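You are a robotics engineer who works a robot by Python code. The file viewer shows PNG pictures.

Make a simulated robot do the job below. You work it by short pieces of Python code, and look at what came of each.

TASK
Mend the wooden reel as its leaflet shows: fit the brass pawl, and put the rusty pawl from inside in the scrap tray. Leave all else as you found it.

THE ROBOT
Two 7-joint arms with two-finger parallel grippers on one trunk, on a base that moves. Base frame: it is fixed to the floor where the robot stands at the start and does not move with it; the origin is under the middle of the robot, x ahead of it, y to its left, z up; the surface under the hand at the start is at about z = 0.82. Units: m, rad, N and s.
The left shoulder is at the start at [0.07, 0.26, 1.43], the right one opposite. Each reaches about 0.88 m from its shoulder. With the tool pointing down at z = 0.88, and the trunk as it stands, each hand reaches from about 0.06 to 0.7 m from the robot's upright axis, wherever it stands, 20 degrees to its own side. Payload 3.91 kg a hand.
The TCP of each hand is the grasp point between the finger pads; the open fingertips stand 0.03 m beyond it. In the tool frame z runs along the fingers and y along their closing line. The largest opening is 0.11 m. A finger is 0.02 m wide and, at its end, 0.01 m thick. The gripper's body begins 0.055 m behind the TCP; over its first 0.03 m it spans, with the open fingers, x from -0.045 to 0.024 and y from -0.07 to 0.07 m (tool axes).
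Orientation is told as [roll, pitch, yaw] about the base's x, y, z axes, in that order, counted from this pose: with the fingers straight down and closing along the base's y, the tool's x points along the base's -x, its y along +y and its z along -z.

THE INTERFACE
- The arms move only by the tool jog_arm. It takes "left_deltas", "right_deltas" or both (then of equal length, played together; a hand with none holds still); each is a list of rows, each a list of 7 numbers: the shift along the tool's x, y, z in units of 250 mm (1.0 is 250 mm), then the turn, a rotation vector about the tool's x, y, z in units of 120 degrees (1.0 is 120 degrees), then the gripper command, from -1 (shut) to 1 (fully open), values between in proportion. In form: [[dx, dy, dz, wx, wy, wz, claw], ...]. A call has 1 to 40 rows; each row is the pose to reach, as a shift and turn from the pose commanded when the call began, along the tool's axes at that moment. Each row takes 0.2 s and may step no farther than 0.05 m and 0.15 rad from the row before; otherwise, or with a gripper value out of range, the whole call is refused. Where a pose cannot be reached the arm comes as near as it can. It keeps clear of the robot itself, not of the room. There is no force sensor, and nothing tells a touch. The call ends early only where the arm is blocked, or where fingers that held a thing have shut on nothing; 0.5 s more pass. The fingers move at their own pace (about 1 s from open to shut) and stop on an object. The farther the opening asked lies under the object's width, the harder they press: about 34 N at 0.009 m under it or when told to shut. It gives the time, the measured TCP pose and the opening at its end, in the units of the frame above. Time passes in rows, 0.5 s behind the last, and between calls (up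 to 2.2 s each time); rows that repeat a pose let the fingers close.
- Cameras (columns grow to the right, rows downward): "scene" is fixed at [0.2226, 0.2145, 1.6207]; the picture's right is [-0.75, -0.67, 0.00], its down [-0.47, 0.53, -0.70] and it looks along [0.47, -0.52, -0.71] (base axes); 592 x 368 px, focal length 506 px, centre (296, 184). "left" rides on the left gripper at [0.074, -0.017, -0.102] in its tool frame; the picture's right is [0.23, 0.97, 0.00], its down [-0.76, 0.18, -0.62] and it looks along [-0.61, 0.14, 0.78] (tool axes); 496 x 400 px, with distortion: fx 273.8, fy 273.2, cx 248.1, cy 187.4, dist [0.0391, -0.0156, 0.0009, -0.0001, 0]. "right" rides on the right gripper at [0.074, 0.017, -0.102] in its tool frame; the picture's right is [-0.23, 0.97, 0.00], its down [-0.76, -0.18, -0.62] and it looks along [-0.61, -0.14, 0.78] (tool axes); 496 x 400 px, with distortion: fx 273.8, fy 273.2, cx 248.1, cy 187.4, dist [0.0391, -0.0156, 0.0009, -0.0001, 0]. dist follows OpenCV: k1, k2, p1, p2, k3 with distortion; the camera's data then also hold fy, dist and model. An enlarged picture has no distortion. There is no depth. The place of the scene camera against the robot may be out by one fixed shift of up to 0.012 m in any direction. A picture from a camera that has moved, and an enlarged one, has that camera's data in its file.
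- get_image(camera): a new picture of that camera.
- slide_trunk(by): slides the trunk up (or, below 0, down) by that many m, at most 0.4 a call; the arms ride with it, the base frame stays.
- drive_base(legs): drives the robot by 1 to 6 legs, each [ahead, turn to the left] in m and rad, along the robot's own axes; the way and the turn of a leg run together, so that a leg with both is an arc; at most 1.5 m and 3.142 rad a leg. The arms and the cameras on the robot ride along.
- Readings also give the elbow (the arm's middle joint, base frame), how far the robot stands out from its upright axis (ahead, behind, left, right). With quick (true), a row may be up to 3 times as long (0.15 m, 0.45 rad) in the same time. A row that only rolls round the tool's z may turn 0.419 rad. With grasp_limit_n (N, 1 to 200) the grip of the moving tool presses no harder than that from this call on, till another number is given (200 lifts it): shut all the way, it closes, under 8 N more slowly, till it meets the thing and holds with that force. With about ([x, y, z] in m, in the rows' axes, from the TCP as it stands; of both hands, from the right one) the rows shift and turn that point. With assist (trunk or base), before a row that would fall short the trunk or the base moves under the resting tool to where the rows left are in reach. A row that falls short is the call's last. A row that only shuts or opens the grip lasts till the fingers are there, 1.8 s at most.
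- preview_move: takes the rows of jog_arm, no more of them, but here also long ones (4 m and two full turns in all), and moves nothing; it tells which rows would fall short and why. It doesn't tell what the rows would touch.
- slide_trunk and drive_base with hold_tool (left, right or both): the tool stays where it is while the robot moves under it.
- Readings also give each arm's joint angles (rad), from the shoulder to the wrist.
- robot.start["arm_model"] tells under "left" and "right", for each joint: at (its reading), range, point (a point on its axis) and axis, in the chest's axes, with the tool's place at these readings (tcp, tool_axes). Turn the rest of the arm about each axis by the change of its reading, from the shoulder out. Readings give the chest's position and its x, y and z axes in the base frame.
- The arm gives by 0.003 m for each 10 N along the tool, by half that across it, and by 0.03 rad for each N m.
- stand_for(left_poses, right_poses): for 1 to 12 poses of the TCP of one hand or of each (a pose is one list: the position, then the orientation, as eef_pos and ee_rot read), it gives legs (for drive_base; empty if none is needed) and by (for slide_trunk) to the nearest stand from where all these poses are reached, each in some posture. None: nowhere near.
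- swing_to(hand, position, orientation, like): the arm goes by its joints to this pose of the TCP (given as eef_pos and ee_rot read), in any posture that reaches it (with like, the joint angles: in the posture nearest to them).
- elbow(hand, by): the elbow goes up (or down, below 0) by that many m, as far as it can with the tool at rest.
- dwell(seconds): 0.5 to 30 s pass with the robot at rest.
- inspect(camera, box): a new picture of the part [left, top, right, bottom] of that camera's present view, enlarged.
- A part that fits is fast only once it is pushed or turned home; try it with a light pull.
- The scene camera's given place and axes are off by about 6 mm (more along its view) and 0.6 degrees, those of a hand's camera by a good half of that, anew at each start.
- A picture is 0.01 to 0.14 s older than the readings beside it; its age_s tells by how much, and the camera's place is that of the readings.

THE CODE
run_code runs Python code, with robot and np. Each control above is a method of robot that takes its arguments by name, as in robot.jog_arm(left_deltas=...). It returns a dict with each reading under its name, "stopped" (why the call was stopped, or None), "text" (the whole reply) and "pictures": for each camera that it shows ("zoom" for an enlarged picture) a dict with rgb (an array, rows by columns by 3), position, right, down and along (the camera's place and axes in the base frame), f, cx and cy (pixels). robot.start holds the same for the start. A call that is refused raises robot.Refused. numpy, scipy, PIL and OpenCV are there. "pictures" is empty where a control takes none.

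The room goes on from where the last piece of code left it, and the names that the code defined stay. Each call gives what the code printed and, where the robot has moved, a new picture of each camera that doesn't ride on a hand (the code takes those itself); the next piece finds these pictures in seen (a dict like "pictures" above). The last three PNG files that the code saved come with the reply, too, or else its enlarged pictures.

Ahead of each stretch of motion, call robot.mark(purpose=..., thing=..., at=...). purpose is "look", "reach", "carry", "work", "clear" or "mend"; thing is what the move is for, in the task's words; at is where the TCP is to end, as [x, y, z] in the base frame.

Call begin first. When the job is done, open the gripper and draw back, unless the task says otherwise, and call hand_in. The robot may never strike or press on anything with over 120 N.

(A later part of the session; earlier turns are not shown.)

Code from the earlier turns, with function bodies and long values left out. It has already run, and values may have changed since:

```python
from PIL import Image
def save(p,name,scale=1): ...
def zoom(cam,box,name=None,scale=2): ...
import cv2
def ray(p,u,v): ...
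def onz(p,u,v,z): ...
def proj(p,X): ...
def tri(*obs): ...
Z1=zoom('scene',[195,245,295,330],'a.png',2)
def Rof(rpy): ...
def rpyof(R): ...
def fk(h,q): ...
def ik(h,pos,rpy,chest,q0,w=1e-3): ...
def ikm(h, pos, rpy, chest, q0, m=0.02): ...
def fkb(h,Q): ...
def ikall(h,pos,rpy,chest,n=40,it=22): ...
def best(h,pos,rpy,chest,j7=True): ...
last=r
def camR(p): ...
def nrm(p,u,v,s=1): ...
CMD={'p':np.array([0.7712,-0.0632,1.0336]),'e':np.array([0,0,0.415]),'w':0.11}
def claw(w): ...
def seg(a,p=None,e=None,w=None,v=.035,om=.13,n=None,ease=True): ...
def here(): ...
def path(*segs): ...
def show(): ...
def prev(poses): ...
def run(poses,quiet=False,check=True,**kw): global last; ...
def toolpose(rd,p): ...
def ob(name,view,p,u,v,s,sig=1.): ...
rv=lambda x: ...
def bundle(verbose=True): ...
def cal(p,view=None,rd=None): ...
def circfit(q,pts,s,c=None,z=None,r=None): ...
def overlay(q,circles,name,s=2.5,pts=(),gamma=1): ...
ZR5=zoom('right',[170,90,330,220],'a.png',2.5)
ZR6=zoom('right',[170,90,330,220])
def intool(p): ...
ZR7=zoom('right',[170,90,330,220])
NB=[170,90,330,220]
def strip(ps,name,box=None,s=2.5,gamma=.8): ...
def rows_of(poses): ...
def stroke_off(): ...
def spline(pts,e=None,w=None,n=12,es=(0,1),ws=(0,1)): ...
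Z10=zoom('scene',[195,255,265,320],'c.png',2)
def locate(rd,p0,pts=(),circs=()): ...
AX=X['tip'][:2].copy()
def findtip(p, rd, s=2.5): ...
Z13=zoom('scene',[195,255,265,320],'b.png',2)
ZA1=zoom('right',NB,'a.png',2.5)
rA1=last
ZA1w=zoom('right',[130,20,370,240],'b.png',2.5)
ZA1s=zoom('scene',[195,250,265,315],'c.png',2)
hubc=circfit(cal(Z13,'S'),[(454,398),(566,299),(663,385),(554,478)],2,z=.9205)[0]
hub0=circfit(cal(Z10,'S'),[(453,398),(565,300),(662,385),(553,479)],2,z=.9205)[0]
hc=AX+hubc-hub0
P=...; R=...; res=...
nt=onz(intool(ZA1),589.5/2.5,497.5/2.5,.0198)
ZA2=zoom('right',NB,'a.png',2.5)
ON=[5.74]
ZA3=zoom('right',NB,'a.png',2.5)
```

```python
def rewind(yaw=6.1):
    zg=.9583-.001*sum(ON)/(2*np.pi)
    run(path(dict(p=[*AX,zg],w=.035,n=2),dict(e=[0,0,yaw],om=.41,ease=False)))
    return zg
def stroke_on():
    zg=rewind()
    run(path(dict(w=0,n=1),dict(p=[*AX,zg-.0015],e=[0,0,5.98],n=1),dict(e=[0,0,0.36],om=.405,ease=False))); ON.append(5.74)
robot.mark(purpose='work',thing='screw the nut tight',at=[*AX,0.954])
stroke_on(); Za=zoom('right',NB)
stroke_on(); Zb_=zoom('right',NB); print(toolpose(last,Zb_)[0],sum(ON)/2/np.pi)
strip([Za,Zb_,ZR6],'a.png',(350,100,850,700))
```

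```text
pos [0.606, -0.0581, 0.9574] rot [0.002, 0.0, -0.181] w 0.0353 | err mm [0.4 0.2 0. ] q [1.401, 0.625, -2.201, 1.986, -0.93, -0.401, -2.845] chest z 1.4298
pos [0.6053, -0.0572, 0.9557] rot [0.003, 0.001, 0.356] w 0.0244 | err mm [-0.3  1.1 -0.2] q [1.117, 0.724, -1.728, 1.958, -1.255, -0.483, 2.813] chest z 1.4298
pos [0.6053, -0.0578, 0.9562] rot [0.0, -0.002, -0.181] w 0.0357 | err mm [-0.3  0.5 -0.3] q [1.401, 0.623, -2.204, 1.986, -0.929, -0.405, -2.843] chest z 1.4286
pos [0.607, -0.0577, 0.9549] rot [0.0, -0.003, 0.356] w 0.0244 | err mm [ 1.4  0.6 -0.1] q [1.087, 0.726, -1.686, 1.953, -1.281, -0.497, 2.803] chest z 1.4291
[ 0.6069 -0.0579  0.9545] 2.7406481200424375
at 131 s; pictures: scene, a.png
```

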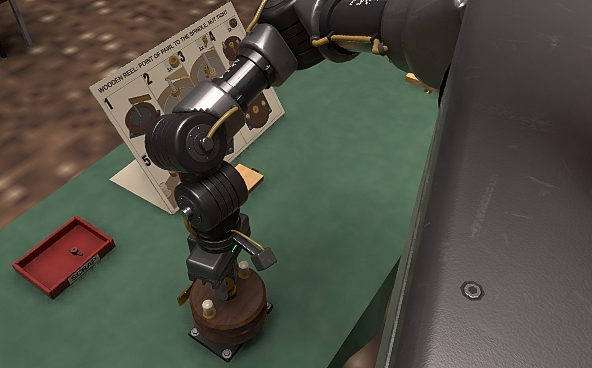

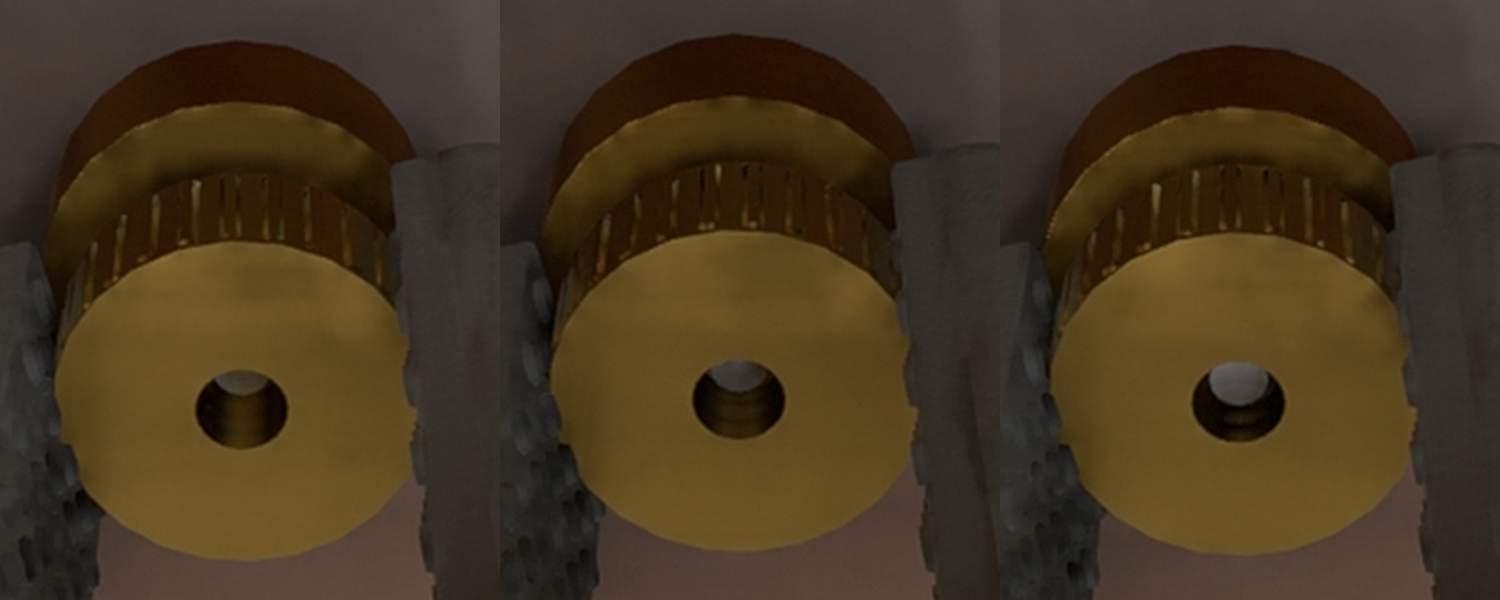

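```python
stroke_on(); Zc=zoom('right',NB); print(toolpose(last,Zc)[0],sum(ON)/2/np.pi)
strip([Zc,ZR6],'a.png',(700,500,1700,1400),s=5)
```

```text
pos [0.6066, -0.0578, 0.955] rot [-0.003, -0.001, -0.181] w 0.0347 | err mm [ 1.   0.5 -0.6] q [1.395, 0.625, -2.197, 1.979, -0.93, -0.403, -2.85] chest z 1.4314
pos [0.6068, -0.0576, 0.9549] rot [-0.002, 0.003, 0.361] w 0.0246 | err mm [1.2 0.7 0.8] q [1.075, 0.723, -1.669, 1.946, -1.295, -0.497, 2.798] chest z 1.431
[ 0.6069 -0.0577  0.9542] 3.6541974933899173
at 139 s; pictures: scene, a.png
```

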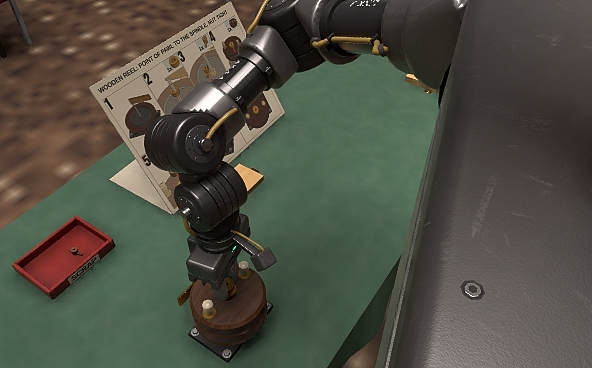

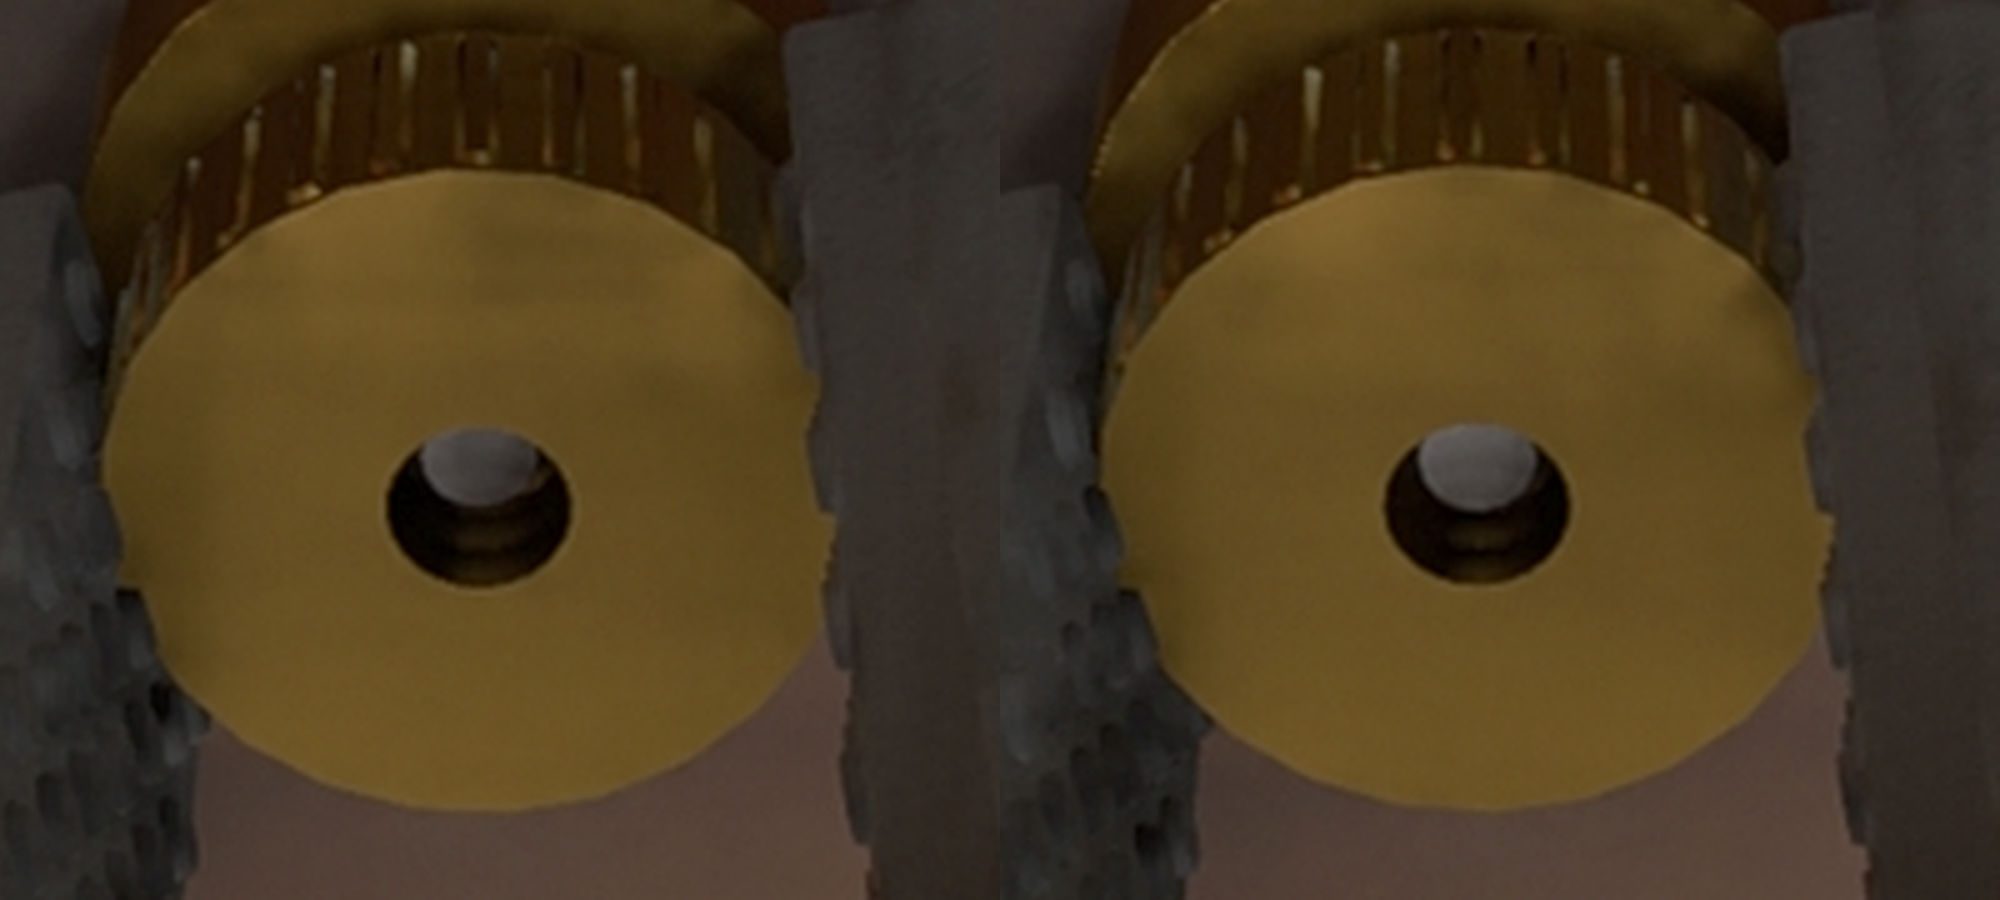

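```python
zg=rewind(5.6)
run(path(dict(w=0,n=1),dict(p=[*AX,zg-.001],e=[0,0,5.48],n=1),dict(e=[0,0,3.7],om=.40,ease=False)))
def knurl(p):
    g=p['rgb'][...,:2].astype(np.float32).mean(2); xs=np.arange(195,278)
    yc=np.array([np.argmax(np.diff(cv2.GaussianBlur(g,(0,0),1)[124:142,236]))+124])[0]
    r=np.array([g[int(yc-20+(x-236)**2/135):int(yc-5+(x-236)**2/135),x].mean() for x in xs]); r-=cv2.GaussianBlur(r[None],(0,0),4)[0]
    return r/np.linalg.norm(r)
KS=[zoom('right',NB)]
for k in range(8):
    run(path(dict(e=CMD['e']-[0,0,.39],n=1)))
    KS.append(zoom('right',NB)); lag=(last['right_ee_rot'][2]-CMD['e'][2]+np.pi)%(2*np.pi)-np.pi; cc=knurl(KS[-1])@knurl(KS[-2])
    print('turns',round((sum(ON)+5.6-CMD['e'][2])/2/np.pi,2),'lag',round(lag,3),'corr',round(float(cc),2))
    if lag>.014 or cc<.3: break
strip(KS[-3:]+[ZR6],'a.png',(370,200,810,680))
```

```text
pos [0.6073, -0.0586, 0.9539] rot [0.002, -0.001, -0.675] w 0.0346 | err mm [ 1.7 -0.3 -0.7] q [1.388, 0.63, -2.189, 1.979, -0.937, -0.41, -2.358] chest z 1.4284
pos [0.6058, -0.0594, 0.9533] rot [-0.001, -0.005, -2.58] w 0.0246 | err mm [ 0.2 -1.1 -0.3] q [1.271, 0.681, -1.986, 1.965, -1.086, -0.436, -0.492] chest z 1.4297
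pos [0.605, -0.0596, 0.9525] rot [0.001, -0.007, -2.967] w 0.0249 | err mm [-0.6 -1.3 -1.1] q [1.251, 0.688, -1.955, 1.958, -1.101, -0.438, -0.117] chest z 1.4305
turns 4.02 lag 0.006 corr -0.03
at 145 s; pictures: scene, a.png
```

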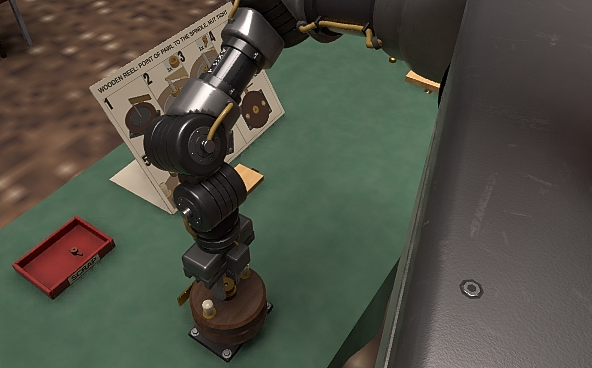

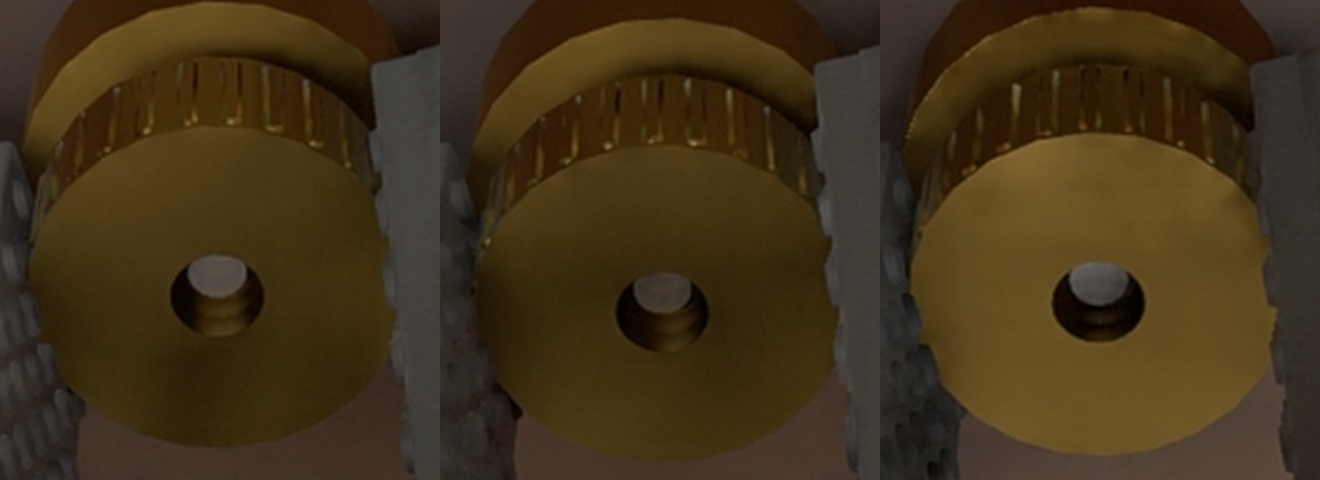

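```python
Zs1=zoom('scene',[195,245,295,330])
def crop(p,box,k=8,g=.7):
    im=Image.fromarray(p['rgb']).crop(box); im=im.resize((im.width*k,im.height*k),Image.BICUBIC); return (255*(np.array(im)/255.)**g).astype(np.uint8)
Image.fromarray(np.hstack([crop(Z1,(170,130,270,250)),crop(Zs1,(170,130,270,250))])).save('a.png')
def bore(p):
    a=p['rgb'].astype(np.float32); r=cv2.GaussianBlur(a[...,0]-a[...,2],(0,0),.6)[175:232,205:267]
    m=(r<.55*np.median(r[:,:6])).astype(np.uint8); n,lab,st,ce=cv2.connectedComponentsWithStats(m); k=1+st[1:,4].argmax(); x0=205+st[k,0]+st[k,2]//2
    return np.c_[np.arange(178,226),a[178:226,x0-2:x0+3].mean(1)]
ims=[]
for p in (ZR5,ZR6,ZR7,Zc,KS[0],KS[1]): ims.append(crop(p,(205,172,267,232),10))
Image.fromarray(np.vstack([np.hstack(ims[:3]),np.hstack(ims[3:])])).save('b.png')
for nm,p in zip('start_open start_grip 0.48off 3.65 3.96 4.02'.split(),(ZR5,ZR6,ZR7,Zc,KS[0],KS[1])):
    b=bore(p); bl=b[:,3]; pk=np.median(np.sort(bl)[-8:]); i=np.where(bl>.6*pk)[0]; lo=bl[max(i[0]-4,0)]; hi=bl[i[-1]+4]
    t=(pk+lo)/2; j=np.where(bl>t)[0][0]; e0=j-(bl[j]-t)/(bl[j]-bl[j-1]); t=(np.median(bl[i[-1]-4:i[-1]])+hi)/2; j=np.where(bl[:i[-1]+4]>t)[0][-1]; e1=j+(bl[j]-t)/(bl[j]-bl[j+1]); print(nm,round(e1-e0,2))
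```

```text
start_open 17.57
start_grip 17.29
0.48off 15.45
code62:14: RuntimeWarning: divide by zero encountered in scalar divide
  t=(pk+lo)/2; j=np.where(bl>t)[0][0]; e0=j-(bl[j]-t)/(bl[j]-bl[j-1]); t=(np.median(bl[i[-1]-4:i[-1]])+hi)/2; j=np.where(bl[:i[-1]+4]>t)[0][-1]; e1=j+(bl[j]-t)/(bl[j]-bl[j+1]); print(nm,round(e1-e0,2))
3.65 inf
3.96 16.86
4.02 16.07
at 145 s; pictures: a.png, b.png
```

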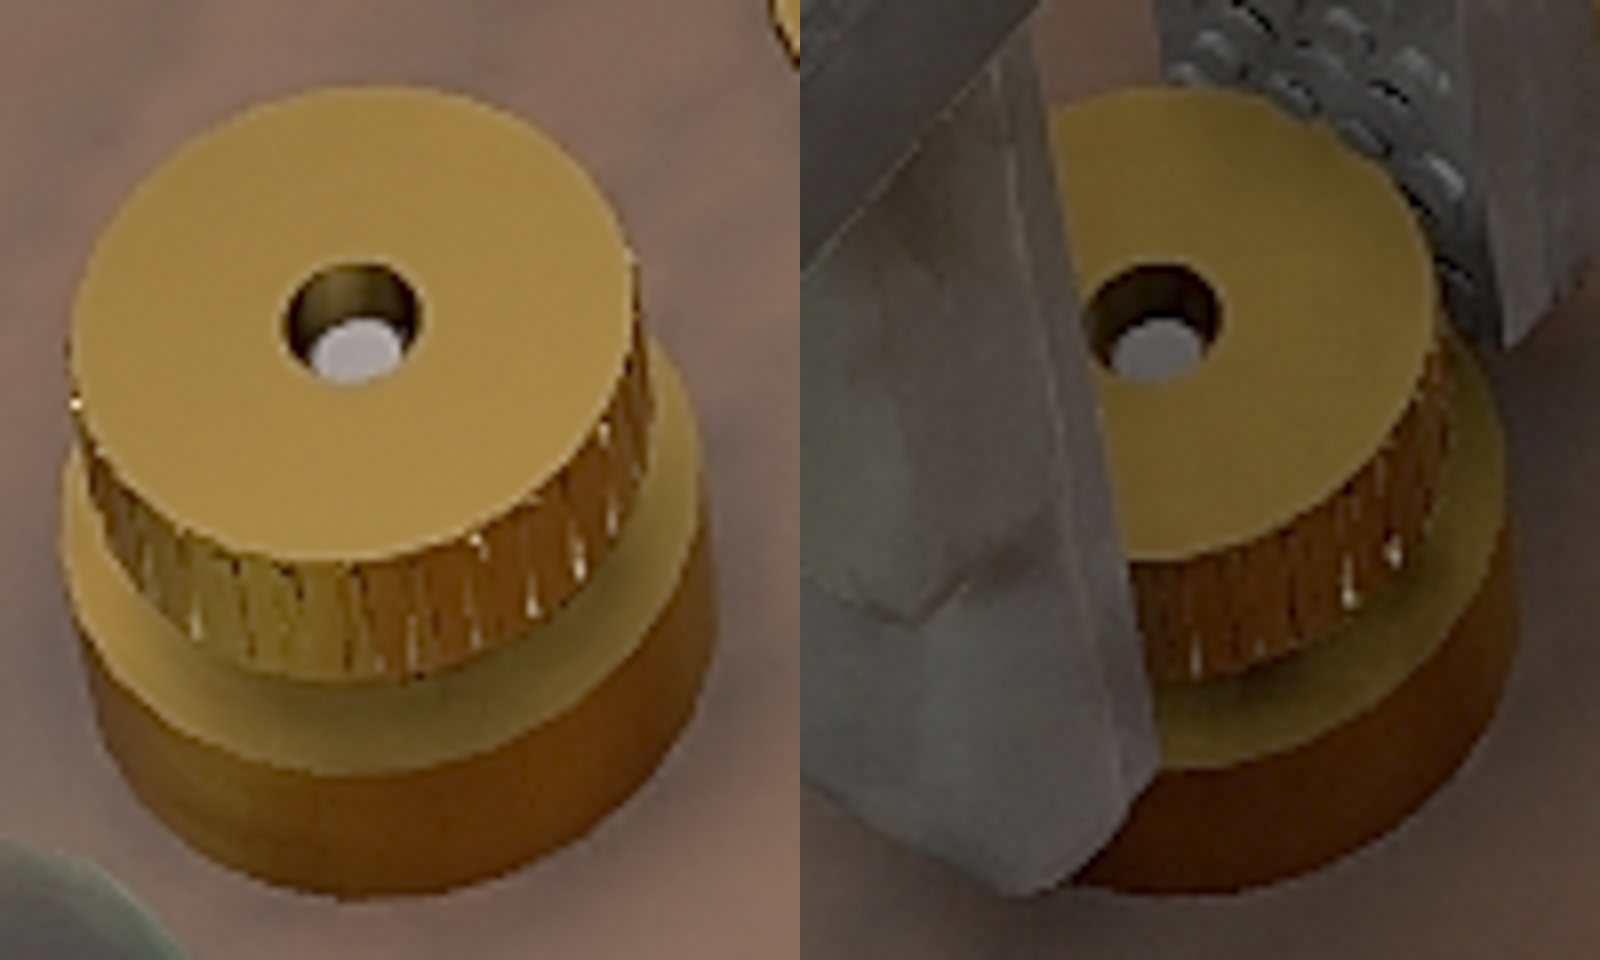

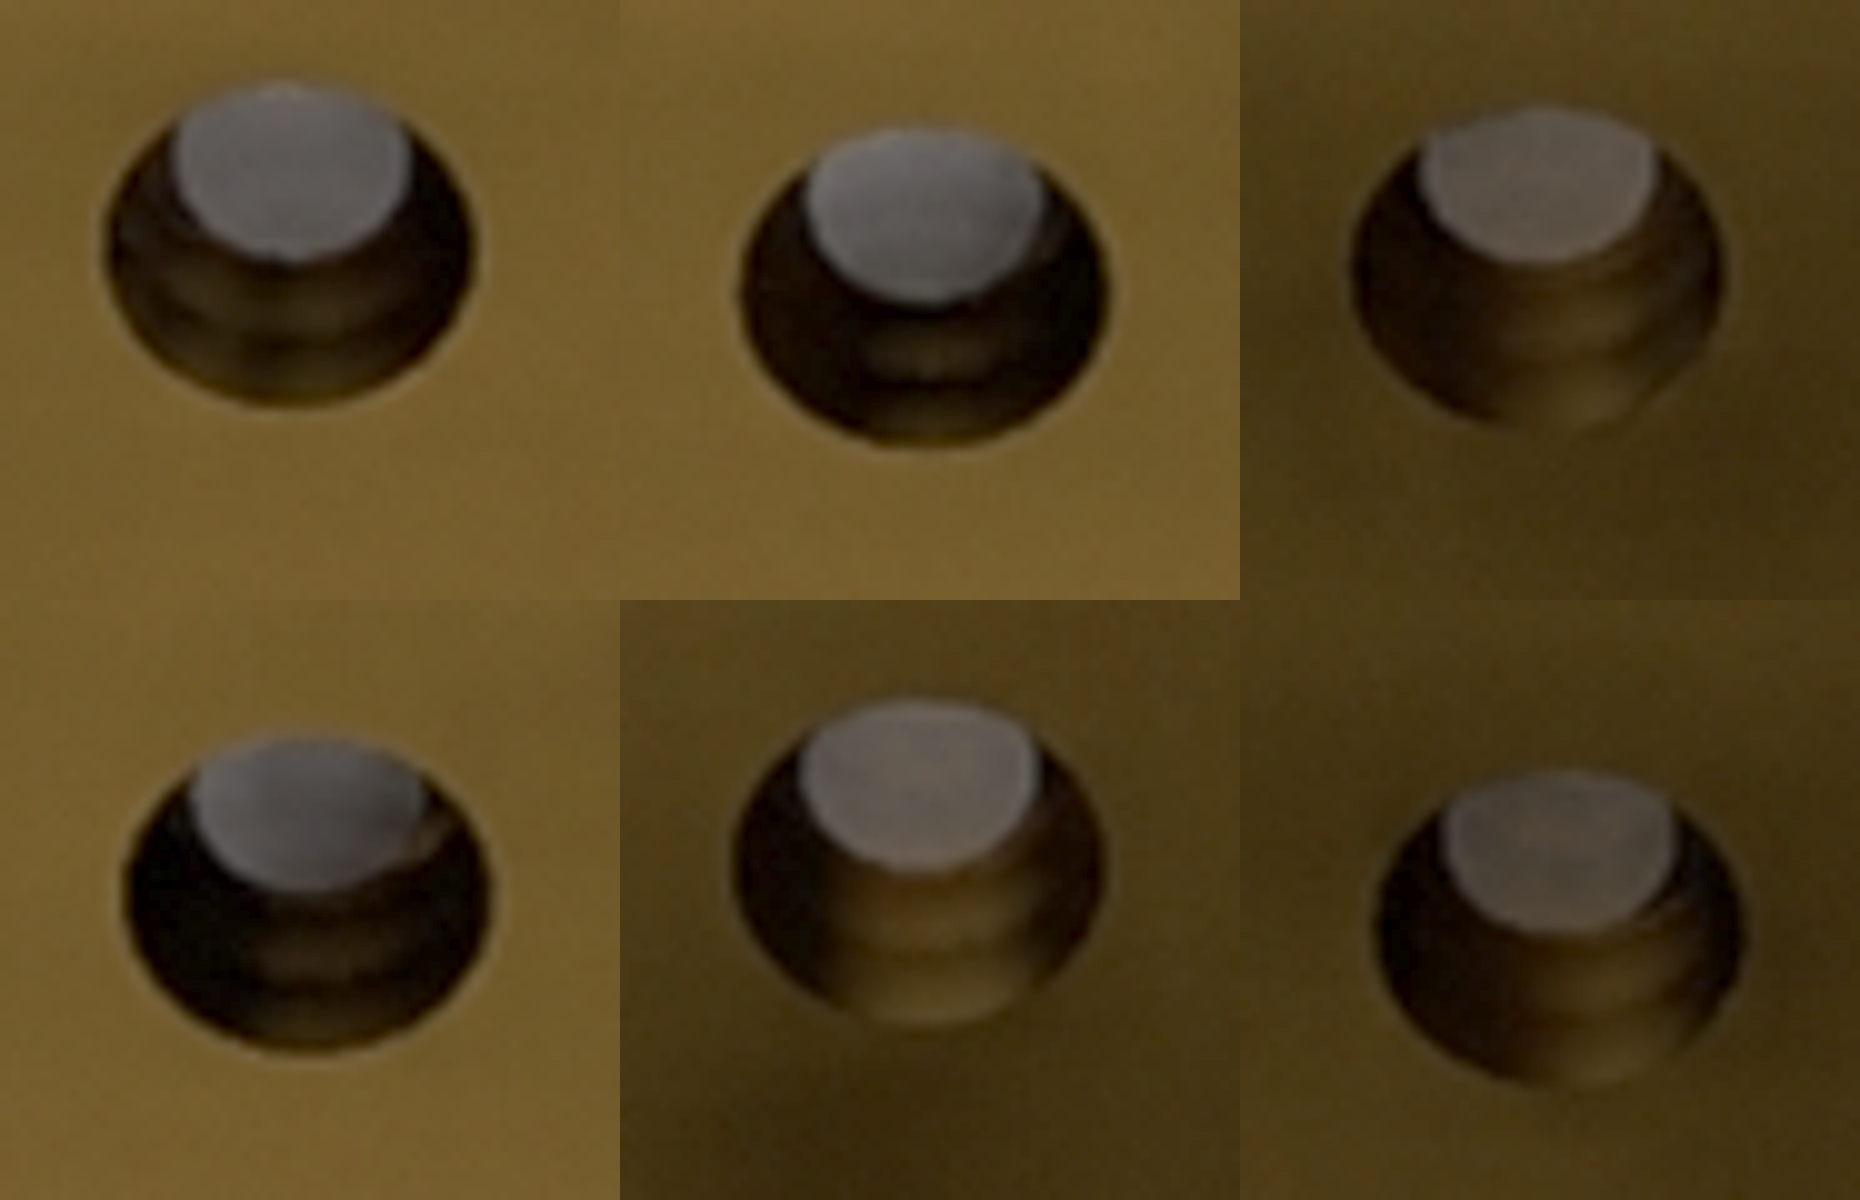

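```python
SB=[205,268,250,305]
Sa=zoom('scene',SB); ra=last
run(path(dict(e=CMD['e']-[0,0,.39],n=2,ease=False)))
Sb=zoom('scene',SB); KS.append(zoom('right',NB)); rb=last
print('lag',(last['right_ee_rot'][2]-CMD['e'][2]+np.pi)%(2*np.pi)-np.pi)
strip([Sa,Sb],'a.png',(400,150,1050,800),s=2.5,gamma=.7)
strip(KS[-3:],'b.png',(370,200,810,700))
```

```text
pos [0.6047, -0.0598, 0.9525] rot [-0.003, -0.003, 2.929] w 0.0245 | err mm [-0.9 -1.5 -1.1] q [1.222, 0.702, -1.908, 1.962, -1.129, -0.456, 0.258] chest z 1.4305
lag 0.008999999999999897
at 146 s; pictures: scene, a.png, b.png
```

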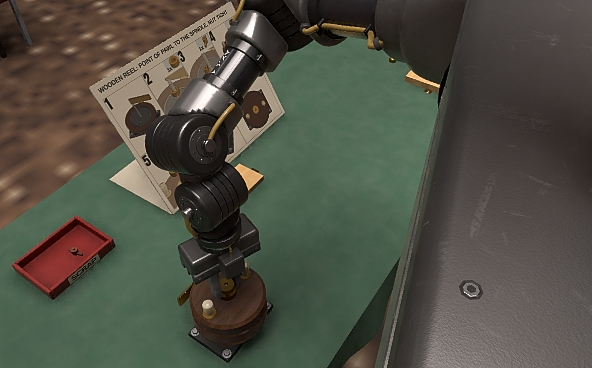

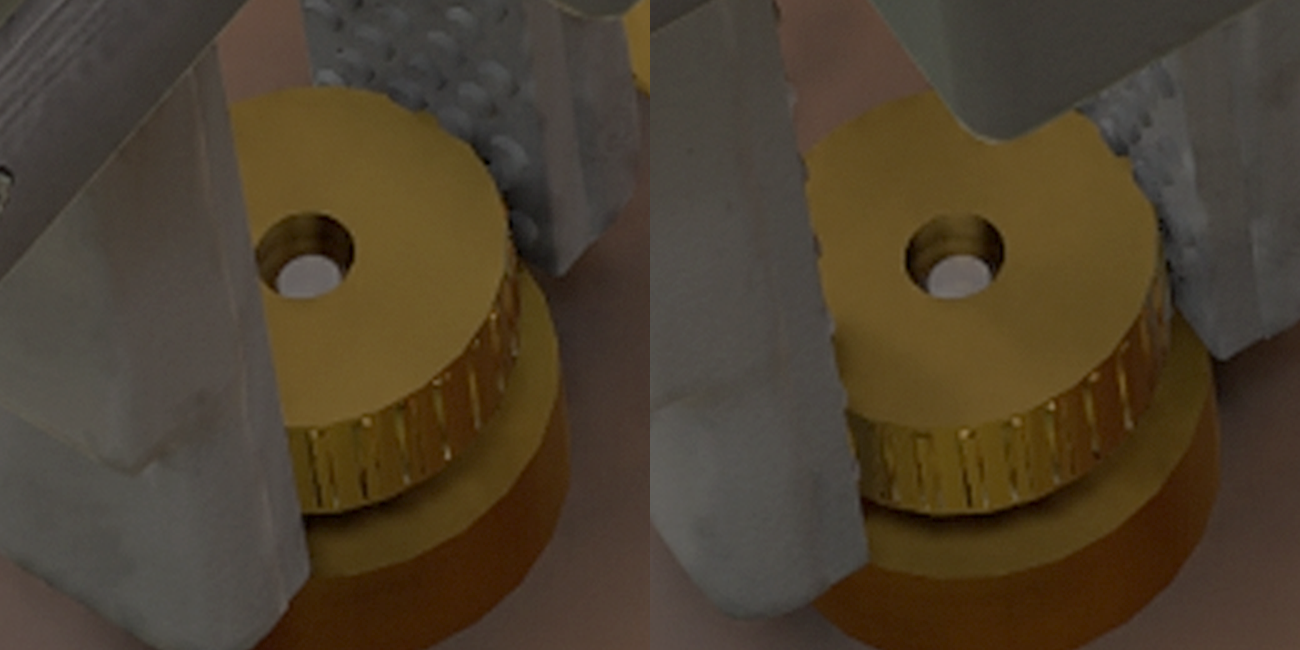

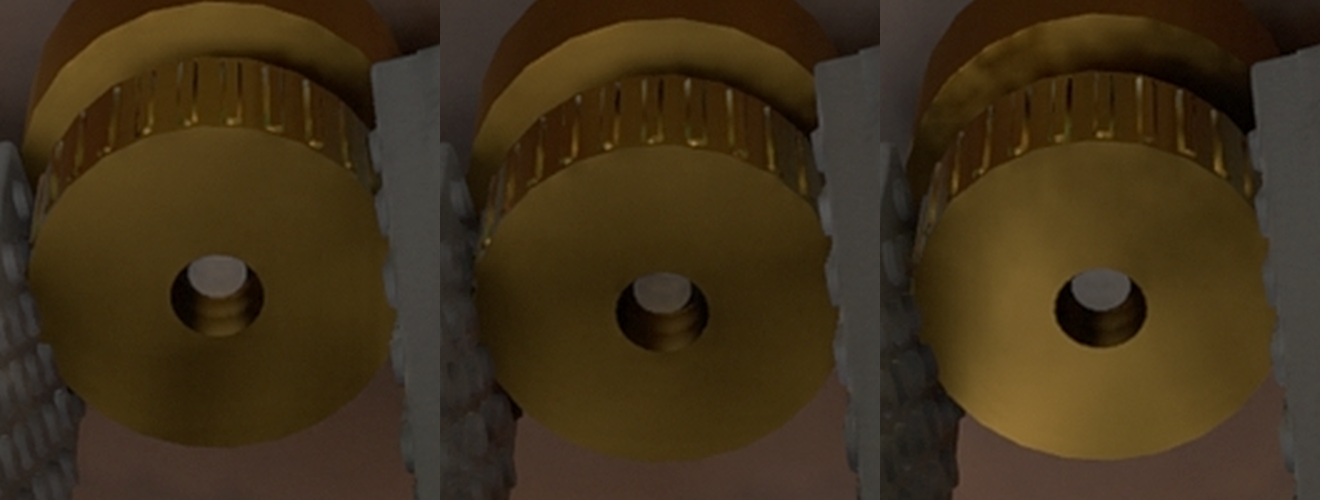

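```python
z0=last['right_eef_pos'][2]
run(path(dict(p=CMD['p']+[0,0,.003],n=1)))
print('rise mm',(last['right_eef_pos'][2]-z0)*1e3); assert last['right_eef_pos'][2]-z0<.002
robot.mark(purpose='clear',thing='wooden reel',at=[0.60,-0.24,1.03])
run(path(dict(p=CMD['p']-[0,0,.002],w=.04,n=2)))
run(spline([[*AX,.99],[.603,-.13,1.025],[.60,-.24,1.03]],e=[0,0,2.0],w=.11,n=10,es=(.3,1),ws=(.4,1)))
Zf=zoom('scene',[170,250,290,368],'a.png',2)
zoom('scene',[0,200,150,310],'b.png',1.5)
Zs2=zoom('scene',[195,245,295,330])
Image.fromarray(np.hstack([crop(Z1,(170,130,270,250),6),crop(Zs2,(170,130,270,250),6)])).save('c.png')
```

```text
pos [0.6047, -0.0598, 0.9525] rot [-0.002, -0.003, 2.929] w 0.0245 | err mm [-0.9 -1.5 -4.1] q [1.222, 0.7, -1.908, 1.965, -1.131, -0.457, 0.264] chest z 1.4302
rise mm 0.0
pos [0.6053, -0.058, 0.9545] rot [-0.003, -0.002, 2.922] w 0.0405 | err mm [-0.3  0.3 -0.1] q [1.222, 0.702, -1.906, 1.963, -1.133, -0.454, 0.269] chest z 1.43
pos [0.6002, -0.2409, 1.0286] rot [0.005, -0.005, 1.999] w 0.1098 | err mm [ 0.2 -0.9 -1.4] q [1.311, 1.297, -1.862, 2.229, -1.166, -0.372, 0.85] chest z 1.4305
at 150 s; pictures: scene, a.png, b.png, c.png
```

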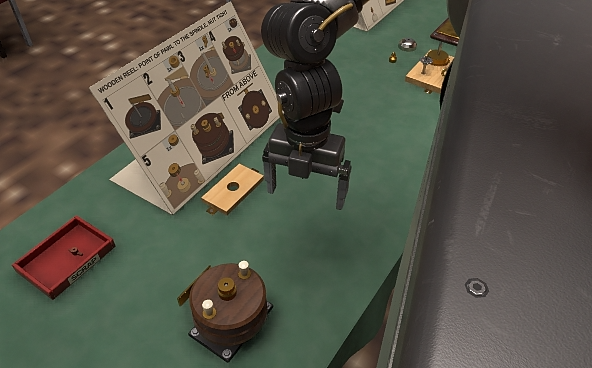

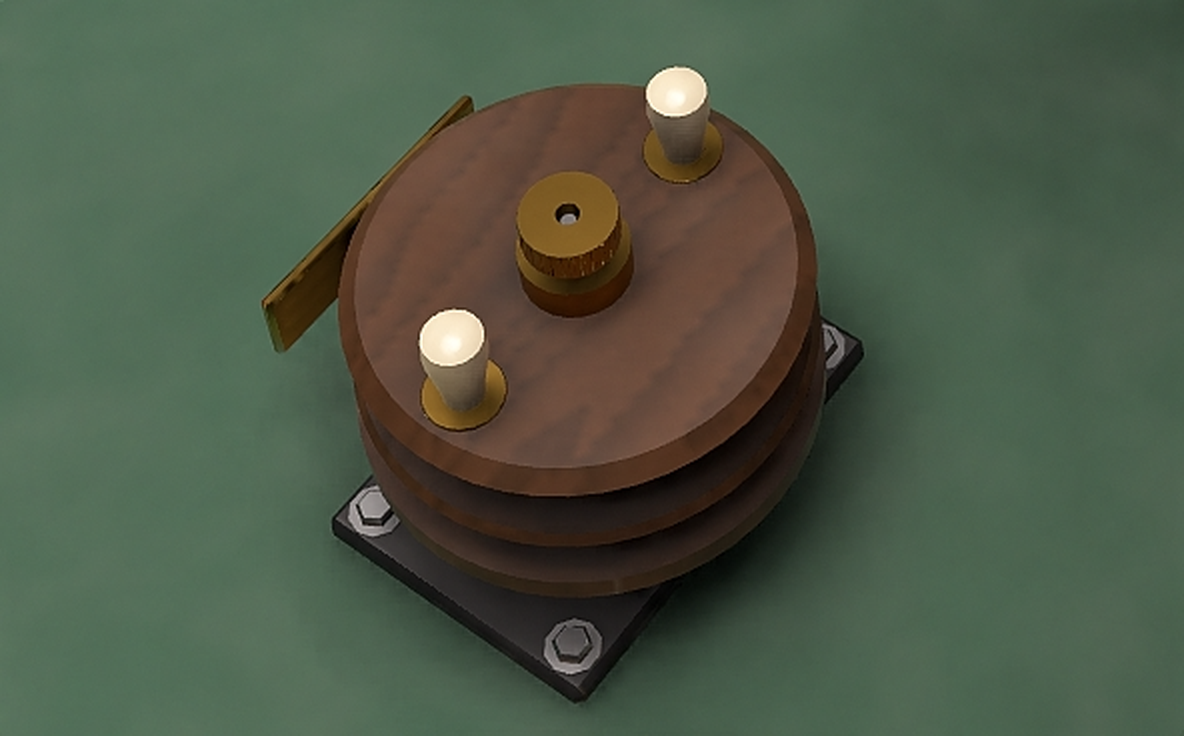

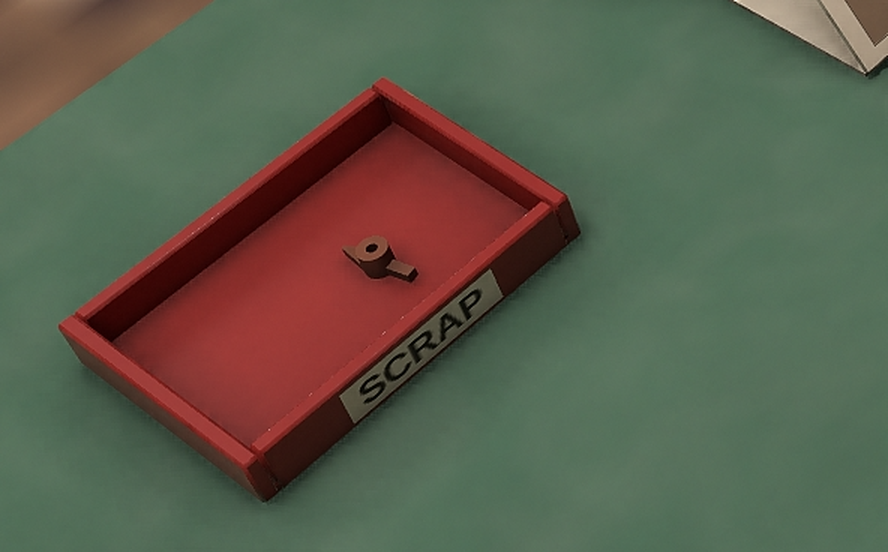

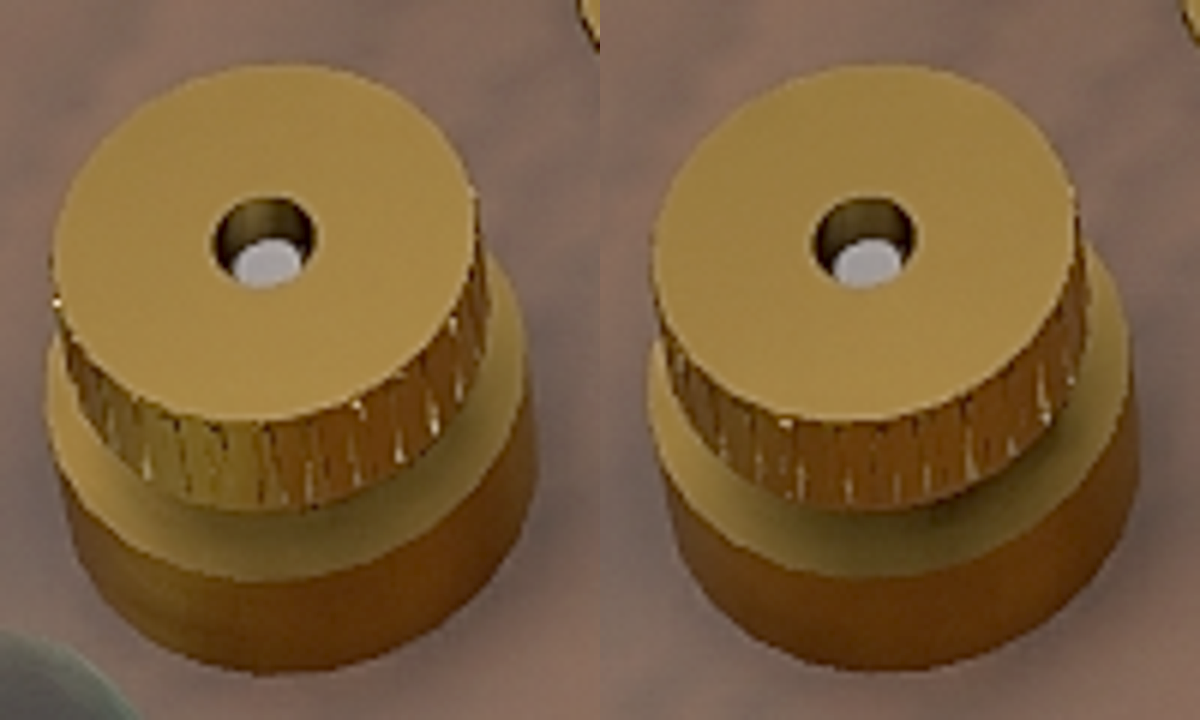

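Request:
hand_in()

```text
Handed in.
```

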